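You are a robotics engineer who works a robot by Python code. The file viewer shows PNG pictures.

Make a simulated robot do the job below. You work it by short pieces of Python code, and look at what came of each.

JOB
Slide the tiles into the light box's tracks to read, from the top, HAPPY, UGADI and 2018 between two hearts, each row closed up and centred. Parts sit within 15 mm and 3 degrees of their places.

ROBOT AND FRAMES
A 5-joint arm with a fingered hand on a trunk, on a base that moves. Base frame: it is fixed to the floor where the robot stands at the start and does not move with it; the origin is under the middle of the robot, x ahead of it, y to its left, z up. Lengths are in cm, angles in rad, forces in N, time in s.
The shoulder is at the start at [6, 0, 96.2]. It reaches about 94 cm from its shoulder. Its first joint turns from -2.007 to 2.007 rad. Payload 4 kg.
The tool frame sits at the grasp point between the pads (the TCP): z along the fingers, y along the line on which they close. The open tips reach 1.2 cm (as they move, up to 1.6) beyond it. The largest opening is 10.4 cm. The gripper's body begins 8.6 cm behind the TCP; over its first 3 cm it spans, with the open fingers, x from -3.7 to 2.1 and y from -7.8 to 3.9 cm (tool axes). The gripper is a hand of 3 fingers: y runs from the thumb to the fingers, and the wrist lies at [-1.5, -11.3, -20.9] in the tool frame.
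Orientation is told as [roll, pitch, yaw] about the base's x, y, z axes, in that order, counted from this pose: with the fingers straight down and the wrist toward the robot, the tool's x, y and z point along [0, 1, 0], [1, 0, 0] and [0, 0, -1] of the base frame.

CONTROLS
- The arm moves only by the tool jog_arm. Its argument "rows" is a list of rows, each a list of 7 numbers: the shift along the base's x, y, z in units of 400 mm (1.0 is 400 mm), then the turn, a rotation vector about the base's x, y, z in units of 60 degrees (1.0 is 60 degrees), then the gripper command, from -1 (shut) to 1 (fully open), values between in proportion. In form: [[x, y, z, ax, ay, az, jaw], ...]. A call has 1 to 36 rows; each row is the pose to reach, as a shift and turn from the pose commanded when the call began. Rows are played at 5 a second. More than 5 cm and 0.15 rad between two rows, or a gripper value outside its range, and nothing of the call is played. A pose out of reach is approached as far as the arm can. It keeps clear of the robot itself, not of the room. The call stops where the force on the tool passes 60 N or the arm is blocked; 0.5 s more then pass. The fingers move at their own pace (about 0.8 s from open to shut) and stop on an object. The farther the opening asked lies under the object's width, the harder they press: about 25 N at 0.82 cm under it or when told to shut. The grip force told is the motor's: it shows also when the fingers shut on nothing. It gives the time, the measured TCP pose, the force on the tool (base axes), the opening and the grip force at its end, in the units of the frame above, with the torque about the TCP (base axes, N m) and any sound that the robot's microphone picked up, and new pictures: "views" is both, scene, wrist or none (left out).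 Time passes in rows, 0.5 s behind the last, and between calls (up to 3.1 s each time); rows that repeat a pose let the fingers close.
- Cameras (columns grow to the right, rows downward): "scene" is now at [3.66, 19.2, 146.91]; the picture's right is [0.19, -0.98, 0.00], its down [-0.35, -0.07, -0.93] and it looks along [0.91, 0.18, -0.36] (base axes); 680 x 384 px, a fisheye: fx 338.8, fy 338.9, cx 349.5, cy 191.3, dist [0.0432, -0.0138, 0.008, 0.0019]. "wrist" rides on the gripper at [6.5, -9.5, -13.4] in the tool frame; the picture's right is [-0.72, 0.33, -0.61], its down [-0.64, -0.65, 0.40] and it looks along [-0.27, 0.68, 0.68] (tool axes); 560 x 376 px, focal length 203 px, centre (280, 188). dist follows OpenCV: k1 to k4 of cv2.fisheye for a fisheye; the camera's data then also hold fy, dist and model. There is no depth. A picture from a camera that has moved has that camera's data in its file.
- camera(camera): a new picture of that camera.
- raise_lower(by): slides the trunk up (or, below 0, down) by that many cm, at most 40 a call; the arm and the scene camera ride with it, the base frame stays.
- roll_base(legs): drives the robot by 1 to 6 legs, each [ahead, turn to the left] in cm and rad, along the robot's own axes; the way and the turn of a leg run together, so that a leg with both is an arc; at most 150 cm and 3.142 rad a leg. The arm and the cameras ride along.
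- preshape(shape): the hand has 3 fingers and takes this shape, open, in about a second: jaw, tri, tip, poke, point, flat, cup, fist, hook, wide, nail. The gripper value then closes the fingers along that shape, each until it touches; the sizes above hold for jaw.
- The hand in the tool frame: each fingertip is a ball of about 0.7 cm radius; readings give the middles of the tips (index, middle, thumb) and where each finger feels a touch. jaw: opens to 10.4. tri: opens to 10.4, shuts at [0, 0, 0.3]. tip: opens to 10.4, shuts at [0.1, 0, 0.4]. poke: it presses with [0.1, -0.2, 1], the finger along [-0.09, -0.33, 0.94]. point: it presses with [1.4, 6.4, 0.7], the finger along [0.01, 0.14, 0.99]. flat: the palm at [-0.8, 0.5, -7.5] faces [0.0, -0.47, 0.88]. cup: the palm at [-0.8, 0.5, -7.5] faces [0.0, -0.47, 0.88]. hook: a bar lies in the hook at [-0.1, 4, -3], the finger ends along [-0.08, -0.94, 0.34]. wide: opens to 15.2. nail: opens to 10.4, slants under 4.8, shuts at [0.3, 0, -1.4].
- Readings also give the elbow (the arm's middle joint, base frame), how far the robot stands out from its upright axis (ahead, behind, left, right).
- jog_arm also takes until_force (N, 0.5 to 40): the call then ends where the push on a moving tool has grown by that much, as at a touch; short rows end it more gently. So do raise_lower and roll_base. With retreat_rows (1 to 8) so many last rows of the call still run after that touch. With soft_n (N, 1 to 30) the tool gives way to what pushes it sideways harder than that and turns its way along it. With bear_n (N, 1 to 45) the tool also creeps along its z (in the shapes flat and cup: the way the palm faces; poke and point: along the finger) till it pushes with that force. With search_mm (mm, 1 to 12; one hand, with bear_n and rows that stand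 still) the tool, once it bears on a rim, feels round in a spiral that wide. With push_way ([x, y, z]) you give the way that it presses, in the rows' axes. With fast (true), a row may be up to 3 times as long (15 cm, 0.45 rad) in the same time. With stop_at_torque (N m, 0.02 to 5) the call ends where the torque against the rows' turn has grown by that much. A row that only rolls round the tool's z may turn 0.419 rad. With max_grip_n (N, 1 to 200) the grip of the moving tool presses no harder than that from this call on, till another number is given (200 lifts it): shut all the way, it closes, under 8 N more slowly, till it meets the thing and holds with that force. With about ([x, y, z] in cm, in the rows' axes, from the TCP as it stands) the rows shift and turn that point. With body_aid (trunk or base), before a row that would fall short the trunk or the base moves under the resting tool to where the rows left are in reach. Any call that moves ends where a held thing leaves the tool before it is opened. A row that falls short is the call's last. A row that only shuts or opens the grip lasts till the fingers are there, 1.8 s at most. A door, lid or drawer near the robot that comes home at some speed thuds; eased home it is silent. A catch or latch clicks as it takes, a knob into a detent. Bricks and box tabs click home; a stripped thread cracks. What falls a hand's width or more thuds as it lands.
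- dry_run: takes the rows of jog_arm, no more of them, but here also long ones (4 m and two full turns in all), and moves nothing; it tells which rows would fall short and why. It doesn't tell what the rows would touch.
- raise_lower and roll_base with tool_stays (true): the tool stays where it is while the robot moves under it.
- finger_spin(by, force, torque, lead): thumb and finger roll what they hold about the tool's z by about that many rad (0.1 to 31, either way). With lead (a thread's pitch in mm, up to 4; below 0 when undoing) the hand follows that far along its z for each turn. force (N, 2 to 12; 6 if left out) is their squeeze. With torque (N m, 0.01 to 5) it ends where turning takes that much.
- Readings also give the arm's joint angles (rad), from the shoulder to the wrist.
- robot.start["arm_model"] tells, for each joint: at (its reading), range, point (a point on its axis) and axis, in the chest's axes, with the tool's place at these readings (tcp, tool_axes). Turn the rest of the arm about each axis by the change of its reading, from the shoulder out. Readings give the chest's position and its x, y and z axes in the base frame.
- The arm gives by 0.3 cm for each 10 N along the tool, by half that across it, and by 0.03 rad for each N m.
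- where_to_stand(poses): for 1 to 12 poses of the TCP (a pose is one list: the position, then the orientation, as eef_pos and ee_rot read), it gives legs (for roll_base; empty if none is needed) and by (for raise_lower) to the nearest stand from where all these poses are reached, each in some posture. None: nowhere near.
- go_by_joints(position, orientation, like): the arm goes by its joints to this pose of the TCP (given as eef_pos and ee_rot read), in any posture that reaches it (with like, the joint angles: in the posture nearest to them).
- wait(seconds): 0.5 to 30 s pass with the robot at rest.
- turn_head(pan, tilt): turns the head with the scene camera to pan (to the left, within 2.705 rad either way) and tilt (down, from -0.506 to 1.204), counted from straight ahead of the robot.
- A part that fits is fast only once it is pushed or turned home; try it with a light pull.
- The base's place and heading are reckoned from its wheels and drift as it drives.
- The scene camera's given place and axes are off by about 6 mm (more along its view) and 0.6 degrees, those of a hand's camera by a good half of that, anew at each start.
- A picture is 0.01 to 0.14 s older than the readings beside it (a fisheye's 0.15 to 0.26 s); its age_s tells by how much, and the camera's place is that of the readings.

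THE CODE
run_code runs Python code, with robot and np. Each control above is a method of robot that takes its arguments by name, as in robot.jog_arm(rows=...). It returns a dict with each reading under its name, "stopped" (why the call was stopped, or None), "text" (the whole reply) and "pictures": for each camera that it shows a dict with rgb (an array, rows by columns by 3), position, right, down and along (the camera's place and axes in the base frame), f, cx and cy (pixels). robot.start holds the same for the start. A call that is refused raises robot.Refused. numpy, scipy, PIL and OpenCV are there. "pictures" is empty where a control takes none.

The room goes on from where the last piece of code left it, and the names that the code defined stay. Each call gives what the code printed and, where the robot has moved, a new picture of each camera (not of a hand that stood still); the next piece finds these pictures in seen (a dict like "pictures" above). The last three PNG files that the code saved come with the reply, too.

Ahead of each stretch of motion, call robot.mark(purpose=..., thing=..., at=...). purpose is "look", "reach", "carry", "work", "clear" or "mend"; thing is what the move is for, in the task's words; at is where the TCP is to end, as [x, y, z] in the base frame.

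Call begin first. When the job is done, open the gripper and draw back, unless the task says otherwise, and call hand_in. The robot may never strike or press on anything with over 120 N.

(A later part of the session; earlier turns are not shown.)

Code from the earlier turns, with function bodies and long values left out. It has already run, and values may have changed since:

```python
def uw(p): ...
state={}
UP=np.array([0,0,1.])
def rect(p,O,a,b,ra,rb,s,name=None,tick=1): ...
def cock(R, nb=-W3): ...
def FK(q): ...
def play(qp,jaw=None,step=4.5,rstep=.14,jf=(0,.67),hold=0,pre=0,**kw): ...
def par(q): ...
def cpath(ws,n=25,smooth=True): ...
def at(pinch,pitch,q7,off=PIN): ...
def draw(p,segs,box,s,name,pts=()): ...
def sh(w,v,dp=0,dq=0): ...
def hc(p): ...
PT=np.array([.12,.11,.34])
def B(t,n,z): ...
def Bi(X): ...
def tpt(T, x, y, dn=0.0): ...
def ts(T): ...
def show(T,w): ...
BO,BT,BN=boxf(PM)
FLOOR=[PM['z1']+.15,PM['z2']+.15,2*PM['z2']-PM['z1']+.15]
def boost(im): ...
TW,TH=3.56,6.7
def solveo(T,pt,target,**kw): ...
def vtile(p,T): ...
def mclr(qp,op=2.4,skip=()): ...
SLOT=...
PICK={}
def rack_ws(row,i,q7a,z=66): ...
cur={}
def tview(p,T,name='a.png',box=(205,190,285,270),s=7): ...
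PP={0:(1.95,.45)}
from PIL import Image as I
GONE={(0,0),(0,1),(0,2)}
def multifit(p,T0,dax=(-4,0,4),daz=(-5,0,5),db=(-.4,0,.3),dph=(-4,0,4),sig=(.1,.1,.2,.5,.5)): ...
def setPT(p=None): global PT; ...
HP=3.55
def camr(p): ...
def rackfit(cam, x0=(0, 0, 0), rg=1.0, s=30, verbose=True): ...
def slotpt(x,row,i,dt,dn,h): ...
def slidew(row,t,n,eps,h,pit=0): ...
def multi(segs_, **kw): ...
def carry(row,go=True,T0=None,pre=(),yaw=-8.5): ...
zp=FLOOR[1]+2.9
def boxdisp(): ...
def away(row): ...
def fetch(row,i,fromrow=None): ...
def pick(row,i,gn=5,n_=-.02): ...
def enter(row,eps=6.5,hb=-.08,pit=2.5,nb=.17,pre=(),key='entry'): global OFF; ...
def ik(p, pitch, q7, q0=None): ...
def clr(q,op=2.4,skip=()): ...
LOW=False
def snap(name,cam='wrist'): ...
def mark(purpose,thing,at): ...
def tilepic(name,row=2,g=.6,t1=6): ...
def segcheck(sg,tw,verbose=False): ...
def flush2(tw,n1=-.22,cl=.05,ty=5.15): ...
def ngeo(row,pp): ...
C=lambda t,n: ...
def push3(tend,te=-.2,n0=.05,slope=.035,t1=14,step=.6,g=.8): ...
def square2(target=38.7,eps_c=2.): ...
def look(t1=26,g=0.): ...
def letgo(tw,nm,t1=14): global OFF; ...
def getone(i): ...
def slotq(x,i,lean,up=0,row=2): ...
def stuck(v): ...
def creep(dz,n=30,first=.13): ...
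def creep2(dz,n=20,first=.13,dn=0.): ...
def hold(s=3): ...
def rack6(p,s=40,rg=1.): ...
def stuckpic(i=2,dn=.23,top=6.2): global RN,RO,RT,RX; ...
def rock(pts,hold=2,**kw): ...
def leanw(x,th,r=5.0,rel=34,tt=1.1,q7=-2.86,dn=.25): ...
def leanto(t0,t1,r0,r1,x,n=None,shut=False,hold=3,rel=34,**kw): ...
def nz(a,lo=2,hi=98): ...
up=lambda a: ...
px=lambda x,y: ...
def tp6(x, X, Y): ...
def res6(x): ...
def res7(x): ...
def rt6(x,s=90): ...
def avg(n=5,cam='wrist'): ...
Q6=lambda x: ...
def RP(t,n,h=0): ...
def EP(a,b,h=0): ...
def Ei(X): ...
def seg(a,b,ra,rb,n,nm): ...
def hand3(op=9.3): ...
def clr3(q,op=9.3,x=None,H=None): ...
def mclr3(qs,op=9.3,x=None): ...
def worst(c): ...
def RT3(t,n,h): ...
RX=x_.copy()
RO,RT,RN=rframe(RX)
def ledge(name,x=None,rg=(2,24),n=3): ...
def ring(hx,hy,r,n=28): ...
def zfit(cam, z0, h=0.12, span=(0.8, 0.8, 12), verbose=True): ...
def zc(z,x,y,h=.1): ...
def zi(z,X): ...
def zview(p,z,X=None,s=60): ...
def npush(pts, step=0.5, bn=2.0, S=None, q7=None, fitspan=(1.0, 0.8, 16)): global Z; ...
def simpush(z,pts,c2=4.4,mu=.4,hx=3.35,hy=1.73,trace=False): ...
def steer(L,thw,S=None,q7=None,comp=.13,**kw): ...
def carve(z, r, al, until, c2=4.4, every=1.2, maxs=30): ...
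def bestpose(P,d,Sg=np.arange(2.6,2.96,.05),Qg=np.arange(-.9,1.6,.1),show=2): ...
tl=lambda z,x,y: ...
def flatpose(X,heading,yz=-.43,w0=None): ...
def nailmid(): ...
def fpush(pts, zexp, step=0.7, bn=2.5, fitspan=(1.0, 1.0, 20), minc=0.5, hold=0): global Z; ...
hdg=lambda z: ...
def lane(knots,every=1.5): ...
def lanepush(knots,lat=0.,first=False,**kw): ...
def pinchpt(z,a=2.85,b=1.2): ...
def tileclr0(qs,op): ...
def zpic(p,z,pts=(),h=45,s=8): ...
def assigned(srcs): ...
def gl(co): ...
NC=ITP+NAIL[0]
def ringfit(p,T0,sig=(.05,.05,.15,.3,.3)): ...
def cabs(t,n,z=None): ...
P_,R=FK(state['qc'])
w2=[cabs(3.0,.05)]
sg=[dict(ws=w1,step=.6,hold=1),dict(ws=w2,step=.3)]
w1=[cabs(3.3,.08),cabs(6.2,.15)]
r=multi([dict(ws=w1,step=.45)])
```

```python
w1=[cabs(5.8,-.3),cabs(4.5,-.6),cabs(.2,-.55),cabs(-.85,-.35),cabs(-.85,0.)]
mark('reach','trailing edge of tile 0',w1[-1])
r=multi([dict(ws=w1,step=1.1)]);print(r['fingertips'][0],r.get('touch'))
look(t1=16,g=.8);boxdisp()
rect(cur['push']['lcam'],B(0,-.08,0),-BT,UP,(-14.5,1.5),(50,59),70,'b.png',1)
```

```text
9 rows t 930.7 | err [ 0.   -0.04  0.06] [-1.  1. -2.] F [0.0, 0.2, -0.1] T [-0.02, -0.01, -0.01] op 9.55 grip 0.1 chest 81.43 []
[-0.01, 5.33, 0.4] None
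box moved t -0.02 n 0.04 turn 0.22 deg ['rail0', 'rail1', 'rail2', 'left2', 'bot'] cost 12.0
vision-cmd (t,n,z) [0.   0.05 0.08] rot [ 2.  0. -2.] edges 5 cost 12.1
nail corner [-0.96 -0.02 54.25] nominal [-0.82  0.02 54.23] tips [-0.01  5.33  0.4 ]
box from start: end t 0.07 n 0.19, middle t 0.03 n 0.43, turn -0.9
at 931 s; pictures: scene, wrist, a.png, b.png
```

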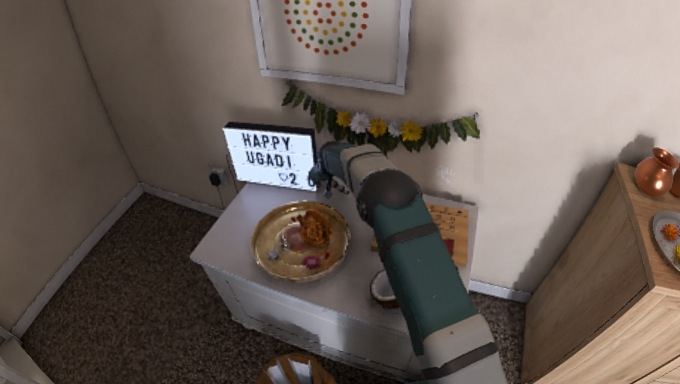

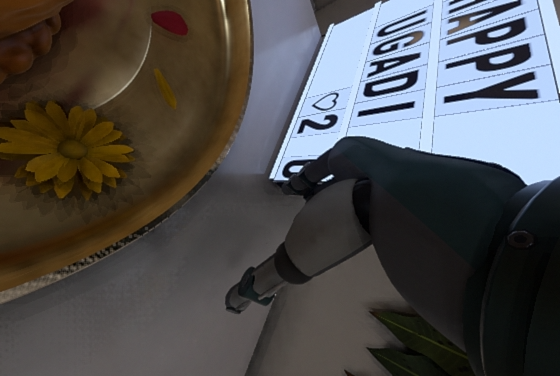

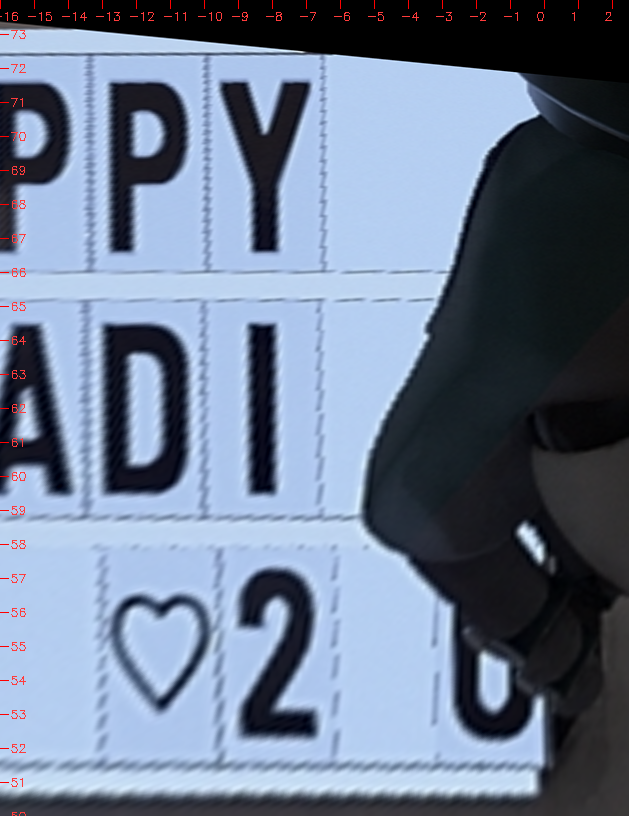

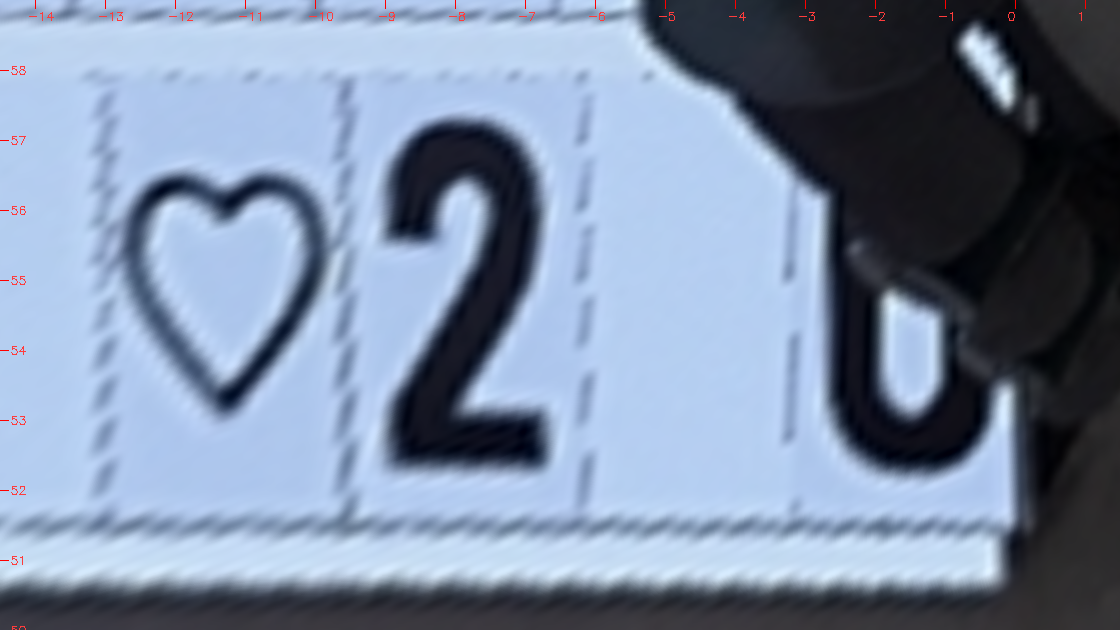

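```python
w1=[cabs(-.2,.04),cabs(.6,.07),cabs(3.6,.13)]
mark('work','push tile 0 along its track',w1[-1])
r=multi([dict(ws=w1,step=.4)]);print(r['fingertips'][0],r.get('touch'))
look(t1=16,g=.8);boxdisp()
rect(cur['push']['lcam'],B(0,-.08,0),-BT,UP,(-14.5,1.5),(50,59),70,'b.png',1)
```

```text
14 rows t 933.8 | err [-0.21  0.03  0.02] [1. 2. 0.] F [-0.3, 0.6, 0.0] T [-0.02, -0.01, -0.02] op 9.55 grip 0.2 chest 81.43 []
[0.03, 5.21, 0.45] None
box moved t 0.10 n 0.03 turn 0.04 deg ['rail0', 'rail1', 'rail2', 'left1', 'face2', 'left2', 'bot'] cost 12.0
vision-cmd (t,n,z) [-0.03 -0.08 -0.04] rot [2. 3. 0.] edges 7 cost 12.1
nail corner [ 3.25 -0.05 54.13] nominal [ 3.49  0.03 54.09] tips [0.03 5.21 0.45]
box from start: end t 0.15 n 0.22, middle t 0.12 n 0.45, turn -0.9
at 934 s; pictures: scene, wrist, a.png, b.png
```

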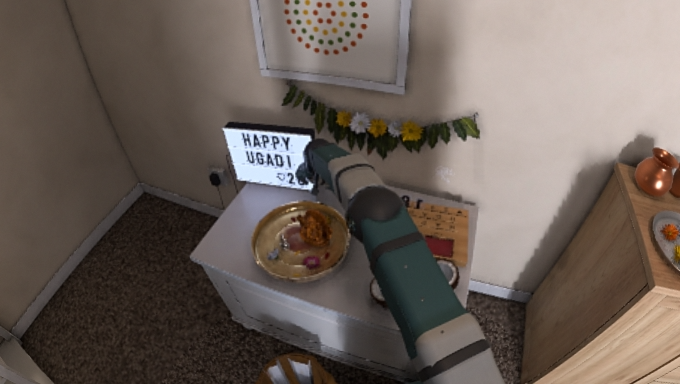

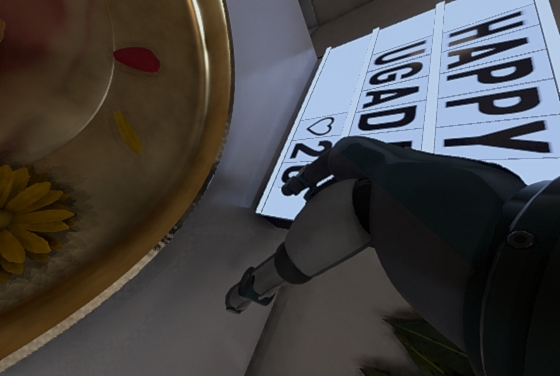

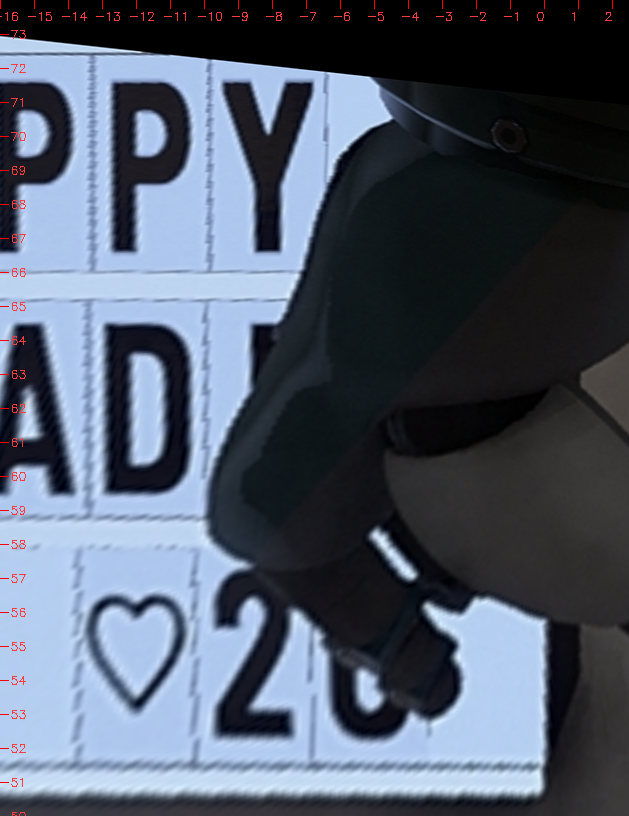

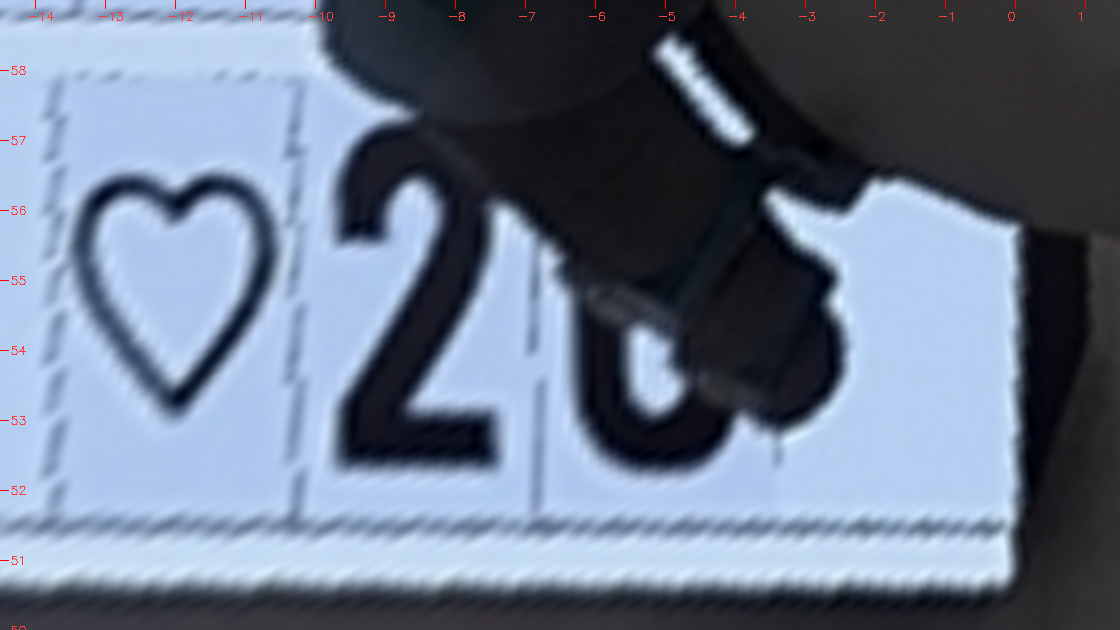

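```python
w1=[cabs(6.2,.15)]
mark('work','push tile 0 along its track',w1[-1])
r=multi([dict(ws=w1,step=.5)]);print(r['fingertips'][0],r.get('touch'))
look(t1=18,g=.8);boxdisp()
rect(cur['push']['lcam'],B(0,-.08,0),-BT,UP,(-17.5,1.5),(50,59),60,'b.png',1)
```

```text
7 rows t 936.3 | err [-0.21  0.01 -0.02] [ 3.  3. -5.] F [-0.5, 0.9, -0.6] T [-0.02, 0.02, 0.05] op 9.08 grip 0.0 chest 81.43 ['touch: [[-0.46, 5.66, 0.88], -, -]']
[0.03, 5.21, 0.45] [[-0.46, 5.66, 0.88], None, None]
box moved t -0.10 n 0.09 turn 0.30 deg ['rail0', 'rail1', 'rail2', 'back', 'left0', 'face1', 'left1', 'face2', 'left2', 'bot'] cost 16.2
vision-cmd (t,n,z) [-0.07 -0.09 -0.01] rot [ 5.  3. -5.] edges 10 cost 16.1
nail corner [ 5.95 -0.04 54.17] nominal [ 6.19  0.04 54.13] tips [0.03 5.21 0.45]
box from start: end t 0.07 n 0.29, middle t 0.05 n 0.46, turn -0.6
at 936 s; pictures: scene, wrist, a.png, b.png
```

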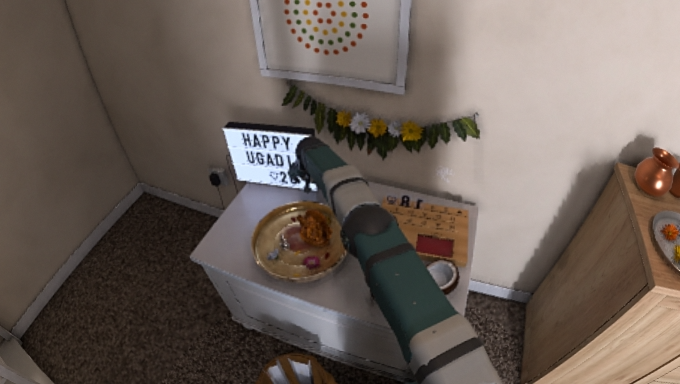

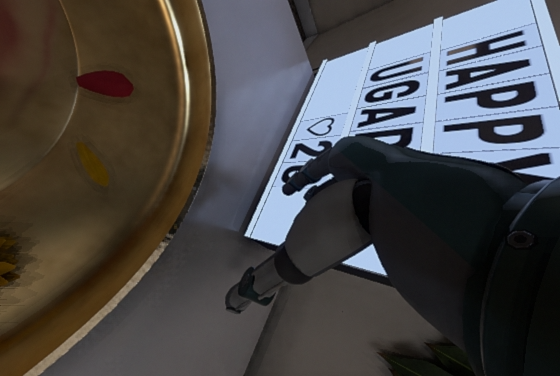

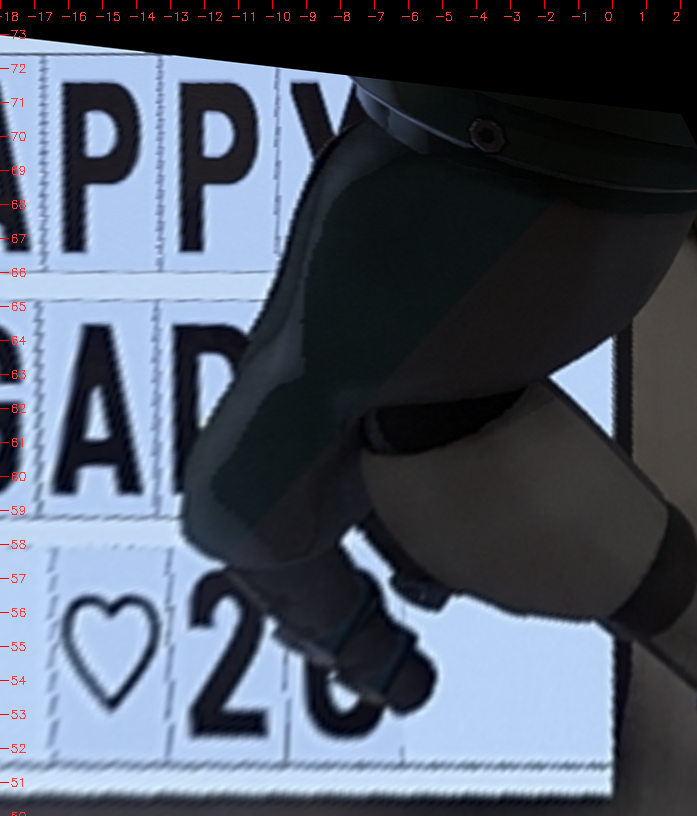

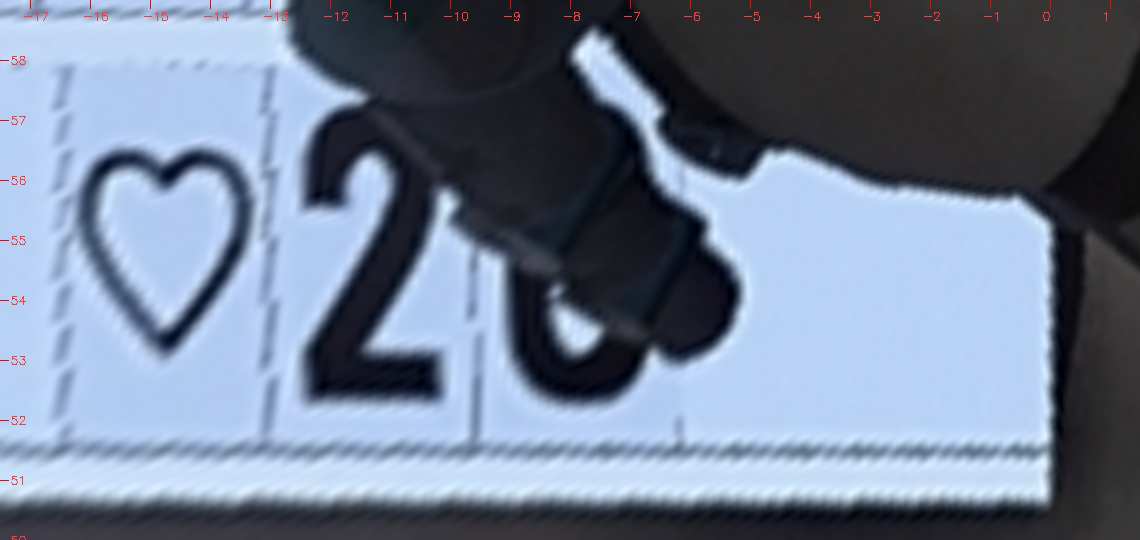

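```python
print(SLOT[2],HP,PT,RX,LOW,GONE)
for i in (2,3,4,5):print(i,[np.round(v,2) if not isinstance(v,dict) else v for v in PICK[2,i]])
setPT()
for i in (3,4,5):
    print('tile',i,uw(slotpt(RX,2,i,1.05,-.03,HP)))
    for S_ in (3.2,3.3,3.4,3.5,3.6):
        best=None
        for q7 in np.arange(-3.05,-2.5,.03):
            w=at(slotpt(RX,2,i,1.05,-.03,HP),S_,q7,PT);q,e=ik(w[:3],*w[3:]);ck=cock(FK(q)[1],-RN)
            if best is None or ck[0]<best[0][0]:best=(ck,q7,q,e)
        c_=clr(best[2],2.5);print(S_,'%.2f'%best[1],best[0].round(1),best[2].round(2),'%.2f'%best[3],c_['wall'],c_['coco'])
```

```text
[('heart', 2.68, 17.12), ('2', 6.98, 17.12), ('0', 11.28, 17.12), ('1', 15.579999999999998, 17.12), ('8', 19.88, 17.12), ('heart', 24.18, 17.12)] 3.55 [ 0.22 -0.    0.31] [ 0.19 -4.51  0.1 ] False {(0, 1), (1, 2), (0, 4), (2, 1), (0, 0), (1, 1), (0, 3), (2, 0), (1, 4), (0, 2), (2, 2), (1, 0), (1, 3)}
Traceback (most recent call last):
  File "code480", line 2, in <module>
    for i in (2,3,4,5):print(i,[np.round(v,2) if not isinstance(v,dict) else v for v in PICK[2,i]])
                                ~~~~~~~~^^^^^
numpy._core._exceptions._UFuncNoLoopError: ufunc 'multiply' did not contain a loop with signature matching types (dtype('<U32'), dtype('float64')) -> None
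at 936 s; pictures: none, as the robot has not moved
```

```python
for i in (2,3):print(i,PICK[2,i])
setPT()
for i in (3,4,5):
    print('tile',i,uw(slotpt(RX,2,i,1.05,-.03,HP)))
    for S_ in (3.2,3.3,3.4,3.5,3.6):
        best=None
        for q7 in np.arange(-3.05,-2.5,.03):
            w=at(slotpt(RX,2,i,1.05,-.03,HP),S_,q7,PT);q,e=ik(w[:3],*w[3:]);ck=cock(FK(q)[1],-RN)
            if best is None or ck[0]<best[0][0]:best=(ck,q7,q,e)
        c_=clr(best[2],2.5);print(S_,'%.2f'%best[1],best[0].round(1),best[2].round(2),'%.2f'%best[3],c_['wall'],c_['coco'])
```

```text
2 (np.float64(27.633925958669224), array([119.22, -16.75,  57.49,   3.3 ,  -2.87]), array([28.64, 28.23, -4.44,  4.03]), array([ 0.15,  1.23,  0.67,  1.4 , -2.87]), (0.8, 'wr'))
3 (np.float64(29.849313950364525), array([121.82, -13.33,  57.49,   3.26,  -2.87]), array([30.5 , 30.45, -1.53,  2.6 ]), array([ 0.09,  1.21,  0.71,  1.34, -2.87]), (1.1, 'wr'))
tile 3 [21.1  35.14]
3.2 -2.90 [33.8 33.8  0.4  0.8] [ 0.11  1.03  1.07  1.1  -2.9 ] 0.01 (5.1, 'wr') (12.7, 'i3')
3.3 -2.90 [28.2 28.2  1.1  2.1] [ 0.11  1.13  0.88  1.3  -2.9 ] 0.01 (2.8, 'wr') (13.2, 'i3')
3.4 -2.90 [22.6 22.6  1.7  3.4] [ 0.11  1.26  0.62  1.52 -2.9 ] 0.01 (0.6, 'wr') (13.8, 'i3')
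3.5 -2.90 [17.1 17.   2.2  4.7] [ 0.11  1.47  0.21  1.81 -2.9 ] 0.96 (-0.8, 'wr') (13.5, 'i3')
3.6 -2.87 [11.6 11.5  1.2  6.8] [ 0.11  1.48  0.21  1.9  -2.87] 3.35 (-0.7, 'wr') (11.9, 'i2')
tile 4 [25.39 34.77]
3.2 -2.84 [33.8 33.8  0.8  0.9] [ 0.05  1.07  0.98  1.14 -2.84] 0.01 (5.6, 'wr') (15.2, 'i3')
3.3 -2.84 [28.4 28.3  1.7  2.6] [ 0.05  1.18  0.77  1.35 -2.84] 0.01 (3.4, 'wr') (15.6, 'i3')
3.4 -2.84 [22.9 22.8  2.4  4.2] [ 0.05  1.38  0.39  1.63 -2.84] 0.01 (1.2, 'wr') (16.2, 'i3')
3.5 -2.81 [17.5 17.4  1.7  6.6] [ 0.04  1.47  0.21  1.81 -2.81] 2.17 (1.0, 'wr') (14.9, 'i3')
3.6 -2.81 [12.1 11.9  2.2  8.2] [ 0.04  1.48  0.21  1.9  -2.81] 4.48 (1.0, 'wr') (13.3, 'i2')
tile 5 [29.67 34.4 ]
3.2 -2.78 [33.9 33.9  1.1  1. ] [-0.02  1.13  0.86  1.2  -2.78] 0.01 (4.9, 'cam') (16.8, 'i3')
3.3 -2.78 [28.6 28.5  2.1  3. ] [-0.02  1.27  0.59  1.43 -2.78] 0.01 (3.4, 'cam') (17.3, 'i3')
3.4 -2.75 [23.2 23.2  1.7  5.7] [-0.02  1.47  0.21  1.72 -2.75] 1.22 (2.9, 'wr') (16.7, 'i3')
3.5 -2.75 [17.9 17.7  2.5  7.7] [-0.02  1.47  0.21  1.81 -2.75] 3.58 (2.9, 'wr') (15.1, 'i3')
3.6 -2.72 [12.7 12.6  1.7 10.5] [-0.02  1.48  0.21  1.9  -2.72] 5.97 (3.0, 'wr') (13.5, 'i2')
at 936 s; pictures: none, as the robot has not moved
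```

```python
for i,S_,q7 in ((3,3.375,-2.89),(4,3.37,-2.83),(5,3.32,-2.77)):
    w=at(slotpt(RX,2,i,1.05,-.03,HP),S_,q7,PT);q,e=ik(w[:3],*w[3:]);ck=cock(FK(q)[1],-RN);PICK[2,i]=(ck[0],w,ck,q,clr(q,2.5)['wall'])
    w2=sh(w,3.4*UP-.35*RN);print(i,ck.round(1),q.round(2),clr(q,2.5)['wall'],ik(w2[:3],*w2[3:]))
first=away(2);ws,wg=rack_ws(2,3,first[-1][4]);qp=cpath(first+ws);print(mclr(qp[:75],9.6,skip=('i1',)),mclr(qp,3.))
fetch(2,3)
```

```text
3 [24.  24.   1.1  3.4] [ 0.11  1.22  0.69  1.46 -2.89] (1.1, 'wr') (array([ 0.11,  1.16,  0.73,  1.49, -2.89]), np.float64(0.008208099196774728))
4 [24.5 24.5  1.8  4. ] [ 0.05  1.3   0.55  1.53 -2.83] (1.8, 'wr') (array([ 0.04,  1.22,  0.59,  1.55, -2.83]), np.float64(0.008341712253585836))
5 [27.5 27.4  1.9  3.7] [-0.02  1.32  0.51  1.5  -2.77] (3.2, 'cam') (array([-0.02,  1.24,  0.55,  1.52, -2.77]), np.float64(0.008494713740603715))
{'box': (0.8, 'mid'), 'wall': (7.9, 'thumb'), 'idol': (1.6, 'cam'), 'plate': (3.8, 't1'), 'table': (4.1, 'i1'), 'coco': (21.1, 'cam')} {'box': (0.8, 'mid'), 'wall': (2.4, 'wr'), 'idol': (1.6, 'cam'), 'plate': (3.9, 't1'), 'table': (4.2, 'thumb'), 'coco': (14.6, 'i3')}
20 {'box': (0.8, 'mid'), 'wall': (2.4, 'wr'), 'idol': (1.6, 'cam'), 'plate': (3.9, 't1'), 'table': (4.2, 'thumb'), 'coco': (14.6, 'i3')}
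lowest tip over the rack 59.7
20 rows t 941.0 | err [-0.06 -0.2   0.08] [ 1. -0. -1.] F [-0.4, 0.8, -0.3] T [-0.03, -0.02, 0.0] op 2.44 grip 0.0 chest 81.43 []
rack at t 0.38 n -4.55 turn 5.75 deg, 8 labels, rms 0.03
rack at t 0.19 n -4.47 turn 5.62 deg, 8 labels, rms 0.01
4 rows t 942.3 | err [-0.18 -0.14  0.1 ] [ 1. -1. -2.] F [0.3, -1.2, 0.4] T [-0.01, 0.01, -0.03] op 2.44 grip 0.1 chest 81.43 []
rack at t 0.32 n -4.45 turn 5.84 deg, 8 labels, rms 0.03
pinch from slot middle [ 1.11 -0.11  3.54] read h 3.64 [-0.01  1.97  0.4 ] [ 0.04 -2.11  0.39]
at 942 s; pictures: scene, wrist, a.png
```

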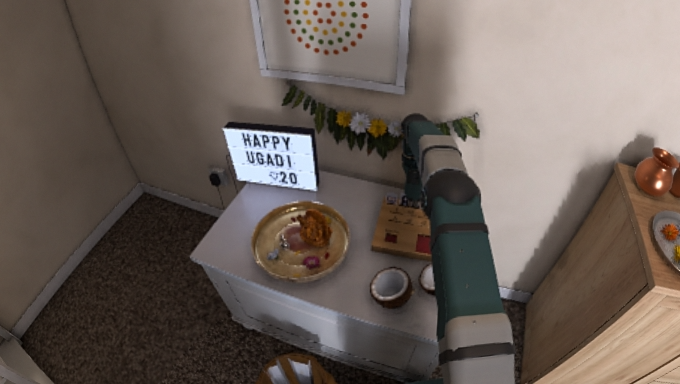

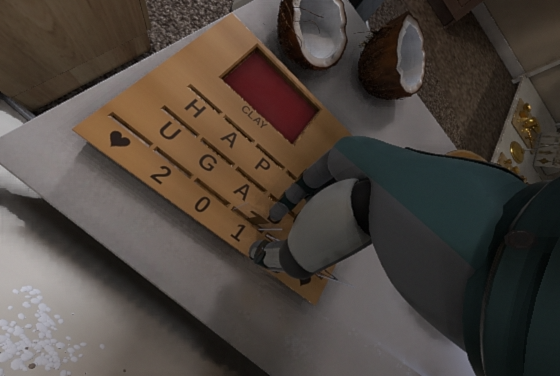

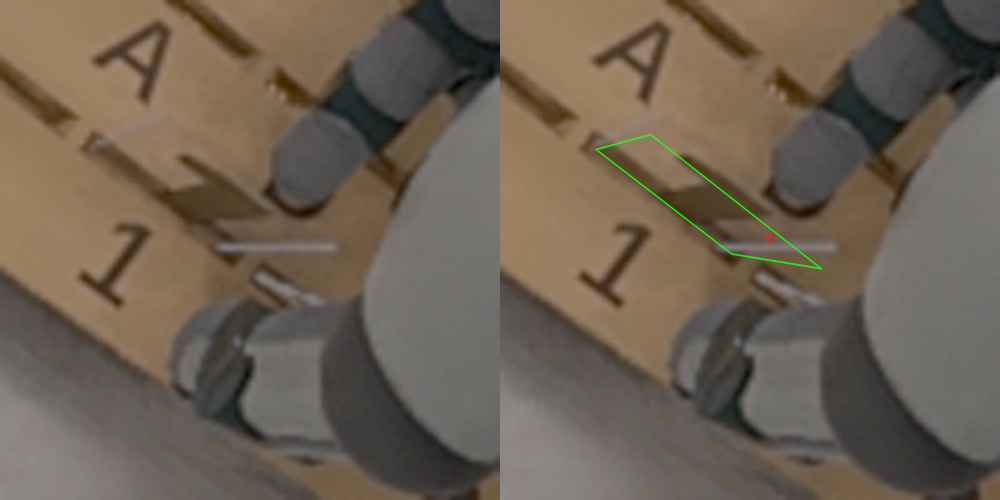

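```python
def lift(row,i,pre=0):
    nm=SLOT[row][i][0];w=par(state['qc'])
    mark('carry','tile '+nm,B(-.9,-.1,FLOOR[row]+5.5))
    ws=[sh(w,1.0*UP+.03*RN),sh(w,2.0*UP+.03*RN),sh(w,2.7*UP-.05*RN),sh(w,3.4*UP-.7*RN),sh(w,4.1*UP-2.2*RN)]
    qp=cpath(ws);print('wall',mclr(qp,.2)['wall'])
    r=play(qp,step=.5,pre=pre,until_force=3.5);p=snap('held');cur['held']=p;print(r['fingertips'],r['stopped'])
    I.fromarray(boost(draw(hc(p),[],(205,185,295,270),5,None))).save('b.png')
    x,_=rackfit(camr(p),RX);t=r.get('touch');return (not r['stopped']) and bool(t and t[0] and t[2]) and np.linalg.norm((x-RX)*[1,1,15])<.35
mark('reach','tile 1',state['p'])
ok=pick(2,3,gn=4);print(ok)
```

```text
cock [24.  24.   1.3  3.3]
1 rows t 944.0 | err [-0.22 -0.12  0.12] [ 1. -1. -2.] F [-0.5, 1.3, -0.5] T [0.03, 0.02, 0.03] op 0.05 grip 3.8 chest 81.43 ['touch: [[0.13, 0.1, 0.6], -, [0.17, -0.58, -0.54]]']
[[0.18, 0.36, 0.38], [-0.83, -0.35, -5.06], [0.04, -0.89, 0.32]] F_n -1.2
wall (1.1, 'wr')
14 rows t 947.1 | err [-0.1  -0.13  0.09] [ 0. -3. -2.] F [-0.3, 0.5, 0.8] T [0.01, -0.01, -0.01] op 0.04 grip 3.7 chest 81.43 ['touch: [[0.1, -0.19, 0.32], -, [0.07, -0.29, 0.35]]']
[[0.21, 0.19, 0.46], [-0.91, -0.33, -5.55], [0.04, -0.89, 0.32]] None
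rack at t 0.17 n -4.53 turn 5.70 deg, 8 labels, rms 0.01
True
at 947 s; pictures: scene, wrist, b.png
```

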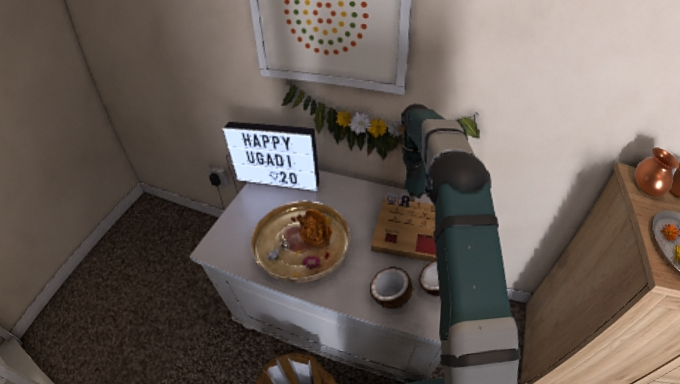

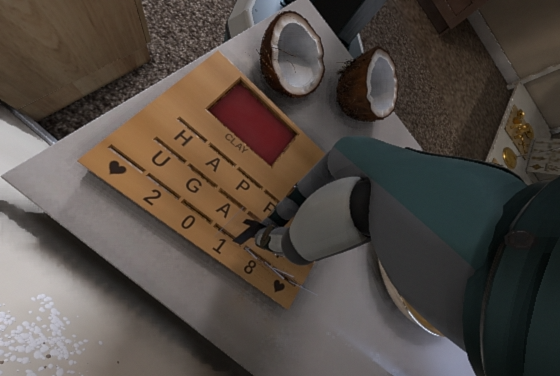

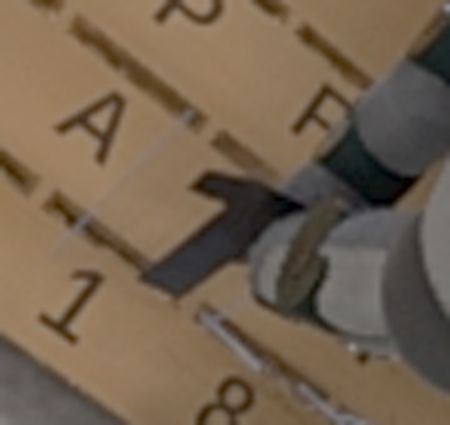

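```python
carry(2,T0=np.r_[np.radians([4.7,4,cur['phi0']+2.5]),2.95,1.3])
```

```text
{'box': (5.5, 'thumb'), 'wall': (0.9, 'i3'), 'idol': (9.7, 'i3'), 'plate': (8.2, 't2'), 'table': (5.4, 'thumb'), 'coco': (13.7, 'i3')}
tile lowest 52.1 to other tiles (0.57, (2, 4, 0)) max t -1.10
34 rows t 954.4 | err [-0.12 -0.05 -0.04] [1. 0. 0.] F [-0.1, -0.2, 0.3] T [-0.02, 0.02, 0.0] op 0.04 grip 4.0 chest 81.43 ['touch: [[0.05, -0.21, 0.26], -, [0.21, -0.3, 0.31]]']
box moved t 0.02 n 0.09 turn 0.04 deg ['rail0', 'rail1', 'rail2', 'back', 'face0', 'face1', 'face2', 'bot'] cost 2.5
vision-cmd (t,n,z) [-0.14 -0.04  0.02] rot [ 1.  0. -0.] edges 8 cost 2.3
fit 49.7 ax 10.0 az 1.8 phi 6.6 a 2.95 b 1.46 {'L': 13.6, 'To': 6.9, 'Bo': 9.9, 'R': 2.3}
seen: eps,yaw,pit [27.7 -3.6  2.6] pinch [-6.42  0.65 57.08] {'TL': array([-4.5 ,  0.77, 59.75]), 'BL': array([-1.39,  1.08, 53.82]), 'BR': array([-4.48,  0.86, 52.19]), 'TR': array([-7.59,  0.55, 58.12])}
at 954 s; pictures: scene, wrist, a.png
```

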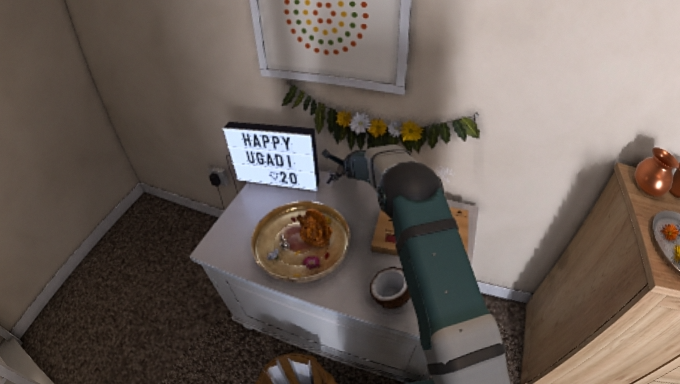

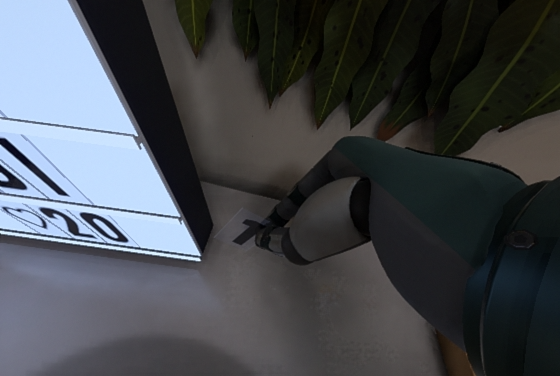

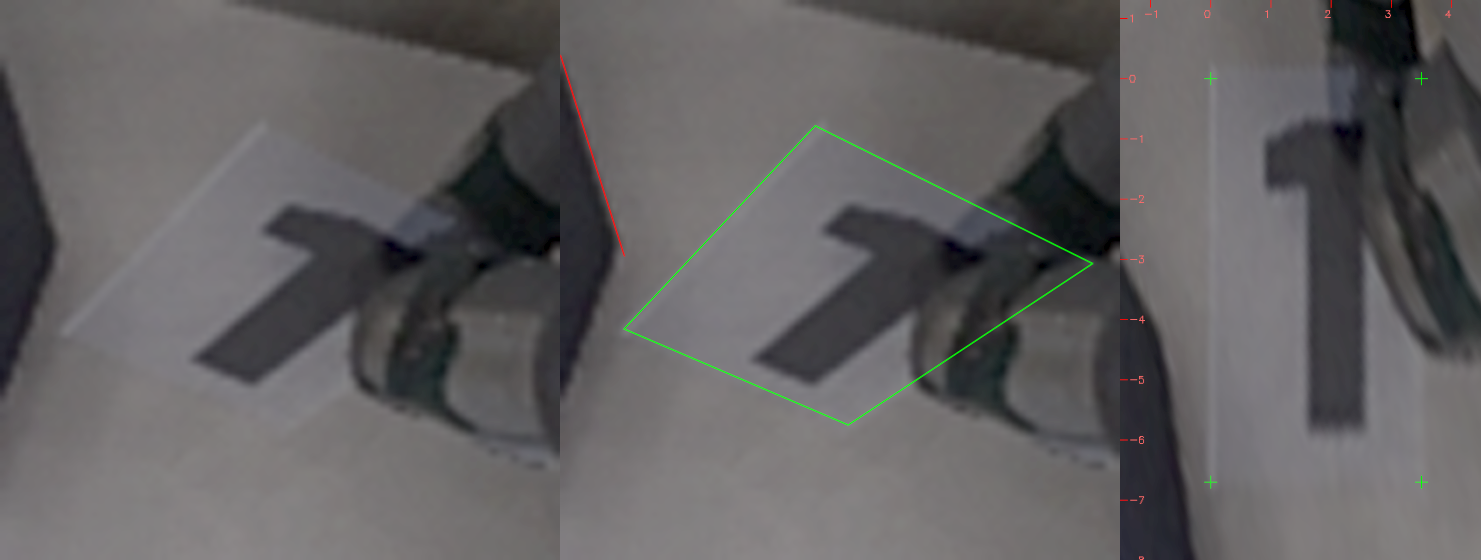

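```python
p=cur['presq'];Tm=multifit(p,np.r_[np.radians([5,3,cur['phi0']+2.5]),2.95,1.35]);print(ts(Tm));vtile(p,Tm);tview(p,Tm)
```

```text
32.7 ax 10.0 az 1.8 phi 6.6 a 2.95 b 1.46 {'L': 13.6, 'To': 6.9, 'Bo': 9.9, 'R': 2.3}
32.6 ax 10.0 az 1.8 phi 6.6 a 2.95 b 1.46 {'L': 13.6, 'To': 6.8, 'Bo': 9.9, 'R': 2.3}
32.6 ax 10.0 az 1.8 phi 6.5 a 2.95 b 1.46 {'L': 13.6, 'To': 6.8, 'Bo': 9.9, 'R': 2.3}
32.5 ax 9.9 az 1.8 phi 6.6 a 2.95 b 1.45 {'L': 13.6, 'To': 6.9, 'Bo': 9.7, 'R': 2.3}
ax 10.0 az 1.8 phi 6.6 a 2.95 b 1.46
seen: eps,yaw,pit [27.7 -3.6  2.6] pinch [-6.42  0.65 57.08] {'TL': array([-4.5 ,  0.77, 59.75]), 'BL': array([-1.39,  1.08, 53.82]), 'BR': array([-4.48,  0.86, 52.19]), 'TR': array([-7.59,  0.55, 58.11])}
at 954 s; pictures: a.png
```

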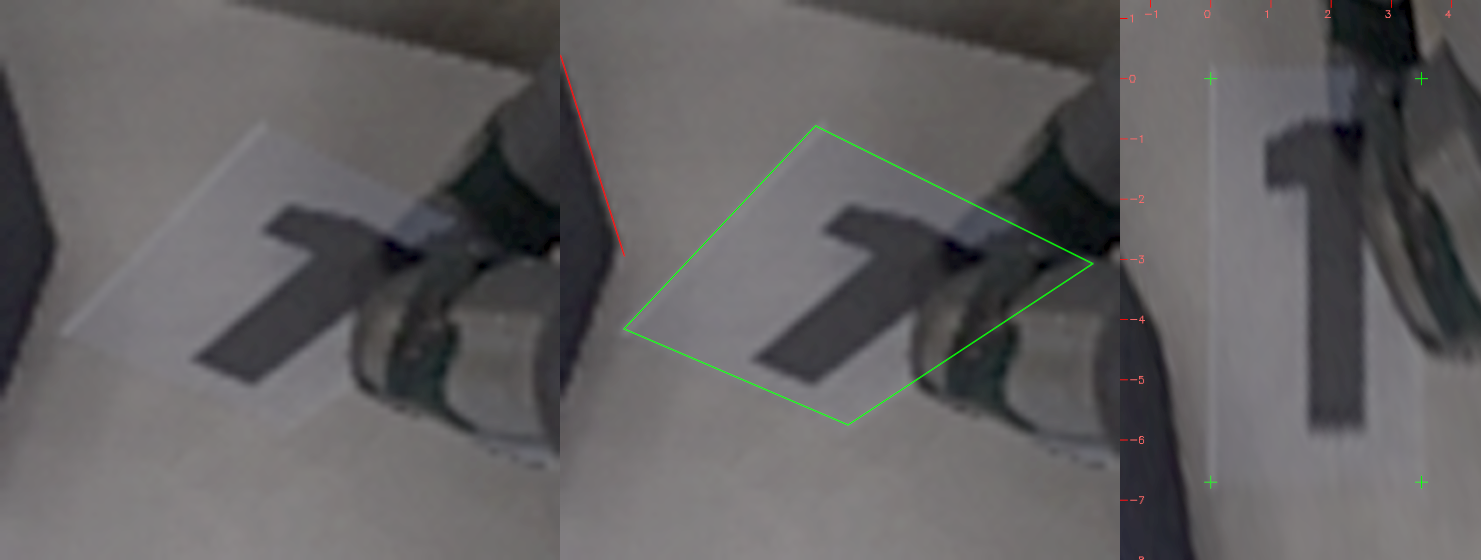

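```python
square2()
```

```text
dS -0.091
q [-0.16  1.12  1.1   0.03  0.95] e 0.01 eps,yaw,pit [ 2.  -4.5  4.1] pinch [-3.07  0.53 58.89] TL [-0.18  0.66 60.47] BL [ 0.05  1.14 53.79] BR [-3.43  0.86 53.65]
expect ax 10.0 az 1.8 phi 33.3 a 2.95 b 1.46
17 {'box': (2.3, 'thumb'), 'wall': (2.1, 'palm'), 'idol': (7.2, 'p3'), 'plate': (6.3, 't2'), 'table': (4.9, 'thumb'), 'coco': (17.4, 'fore')}
17 rows t 958.3 | err [-0.14 -0.1  -0.08] [-1.  5.  0.] F [-0.8, 0.6, 0.5] T [0.01, 0.0, -0.01] op 0.04 grip 4.0 chest 81.43 ['touch: [[0.1, -0.21, 0.33], -, [0.06, -0.35, 0.35]]']
box moved t 0.04 n -0.03 turn 0.03 deg ['rail0', 'rail1', 'rail2', 'back', 'face0', 'face1', 'bot'] cost 3.9
vision-cmd (t,n,z) [-0.13  0.07 -0.01] rot [ 0.  4. -0.] edges 7 cost 3.8
fit 43.7 ax 10.9 az 2.1 phi 29.0 a 2.92 b 1.40 {'L': 6.9, 'To': 9.9, 'Bo': 7.9, 'R': 2.0}
glyph ax 9.7 az 1.4 phi 29.2 a 2.98 b 1.36 n 151 of 603 mad 0.21
seen: eps,yaw,pit [10.5 -5.6  3. ] pinch [-4.01 -1.19 57.04] {'TL': array([-1.38, -0.97, 58.95]), 'BL': array([-0.16, -0.63, 52.37]), 'BR': array([-3.58, -0.97, 51.72]), 'TR': array([-4.8 , -1.31, 58.3 ])}
at 958 s; pictures: scene, wrist, a.png
```

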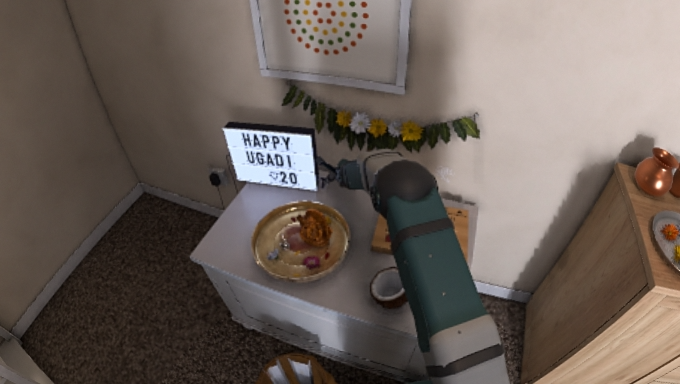

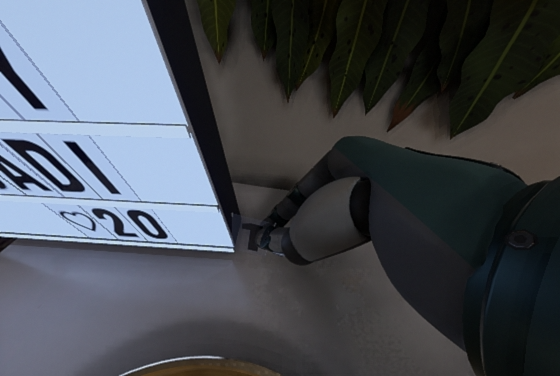

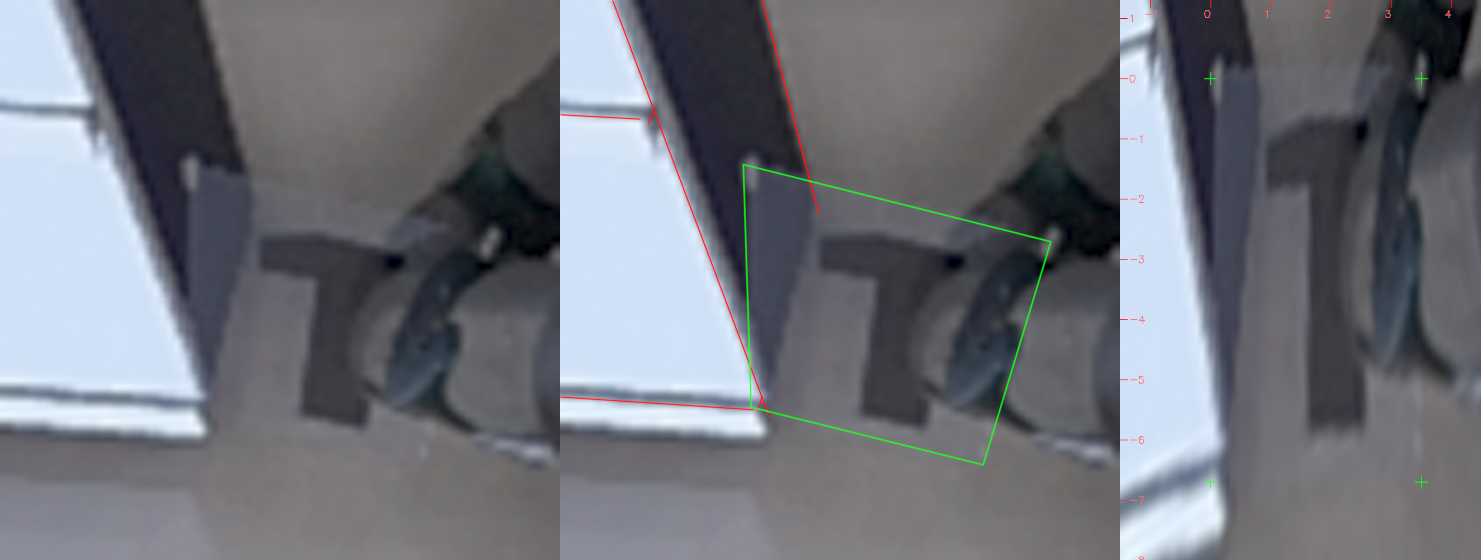

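```python
T=cur['T'];OFF=cur['entry']['off']*.3+.7*(.1*BN+.02*BT+.03*UP);F=FLOOR[2]
wB=solveo(T,tpt(T,0,TH),(.46,.17,F-.05),eps=6.5,pit=2.5);show(T,wB);c1=clr(ik(wB[:3],*wB[3:])[0],.2);print(c1)
for t_,e_ in ((-2.3,2.8),(-.88,2.4)):
    w=slidew(2,t_,0.,e_,.05);show(T,w);c2=clr(ik(w[:3],*w[3:])[0],.2);print(c2)
if min(v[0] for v in c1.values())>.5 and min(v[0] for k,v in c2.items() if k!='box')>.5:enter(2,hb=-.05)
```

```text
q [-0.17  1.16  1.06  0.09  0.91] e 0.01 eps,yaw,pit [ 6.5 -2.   2.5] pinch [-3.04 -0.25 56.32] TL [-0.27 -0.21 58.03] BL [ 0.49  0.09 51.38] BR [-2.99 -0.04 50.98]
{'box': (2.3, 'thumb'), 'wall': (3.6, 'palm'), 'idol': (8.0, 'wr'), 'plate': (6.3, 't2'), 'table': (4.6, 'thumb'), 'coco': (19.0, 'fore')}
q [-0.18  1.19  0.94  0.24  0.85] e 0.01 eps,yaw,pit [2.8 0.5 0. ] pinch [-2.27 -0.08 56.69] TL [ 0.61 -0.11 58.21] BL [ 0.94 -0.11 51.52] BR [-2.56 -0.08 51.35]
{'box': (1.6, 'thumb'), 'wall': (2.9, 'palm'), 'idol': (9.4, 'p3'), 'plate': (7.0, 't2'), 'table': (5.0, 'thumb'), 'coco': (20.4, 'fore')}
q [-0.19  1.23  0.87  0.28  0.84] e 0.01 eps,yaw,pit [2.4 1.8 0. ] pinch [-0.85 -0.08 56.76] TL [ 2.04 -0.17 58.27] BL [ 2.32 -0.17 51.57] BR [-1.17 -0.07 51.43]
{'box': (0.3, 'thumb'), 'wall': (3.0, 'palm'), 'idol': (9.5, 'wr'), 'plate': (7.0, 't2'), 'table': (5.1, 'thumb'), 'coco': (20.4, 'fore')}
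q [-0.17  1.16  1.06  0.09  0.91] e 0.01 eps,yaw,pit [ 6.5 -2.   2.5] pinch [-3.04 -0.25 56.32] TL [-0.27 -0.21 58.03] BL [ 0.49  0.09 51.38] BR [-2.99 -0.04 50.98]
8 rows t 960.0 | err [-0.05 -0.17  0.07] [ 1.  1. -0.] F [0.4, 0.4, 0.5] T [0.01, -0.01, -0.01] op 0.04 grip 3.9 chest 81.43 ['touch: [[0.09, -0.22, 0.3], -, [0.13, -0.34, 0.27]]']
box moved t -0.01 n 0.09 turn -0.04 deg ['rail0', 'rail1', 'rail2', 'back', 'face0', 'face1', 'bot'] cost 3.1
vision-cmd (t,n,z) [-0.15  0.09  0.01] rot [ 2.  1. -1.] edges 7 cost 3.2
fit 35.8 ax 11.5 az 2.3 phi 28.6 a 2.89 b 1.41 {'L': 1.9, 'To': 9.5, 'Bo': 8.5, 'R': 2.0}
glyph ax 11.4 az 2.5 phi 28.5 a 2.95 b 1.44 n 138 of 603 mad 0.19
free seen: eps,yaw,pit [ 6.5 -2.1  2.4] pinch [-3.19 -0.2  56.33] {'TL': array([-0.41, -0.15, 58.04]), 'BL': array([ 0.35,  0.13, 51.39]), 'BR': array([-3.13,  0.  , 50.99]), 'TR': array([-3.89, -0.28, 57.64])}
seen: eps,yaw,pit [ 7.1 -0.8  2.4] pinch [-3.19 -0.2  56.33] {'TL': array([-0.47, -0.22, 58.11]), 'BL': array([ 0.36,  0.06, 51.46]), 'BR': array([-3.11,  0.01, 51.03]), 'TR': array([-3.94, -0.27, 57.67])}
bottom edge over floor at the mouth -0.03 (free -0.10)
at 960 s; pictures: scene, wrist, a.png, b.png
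```

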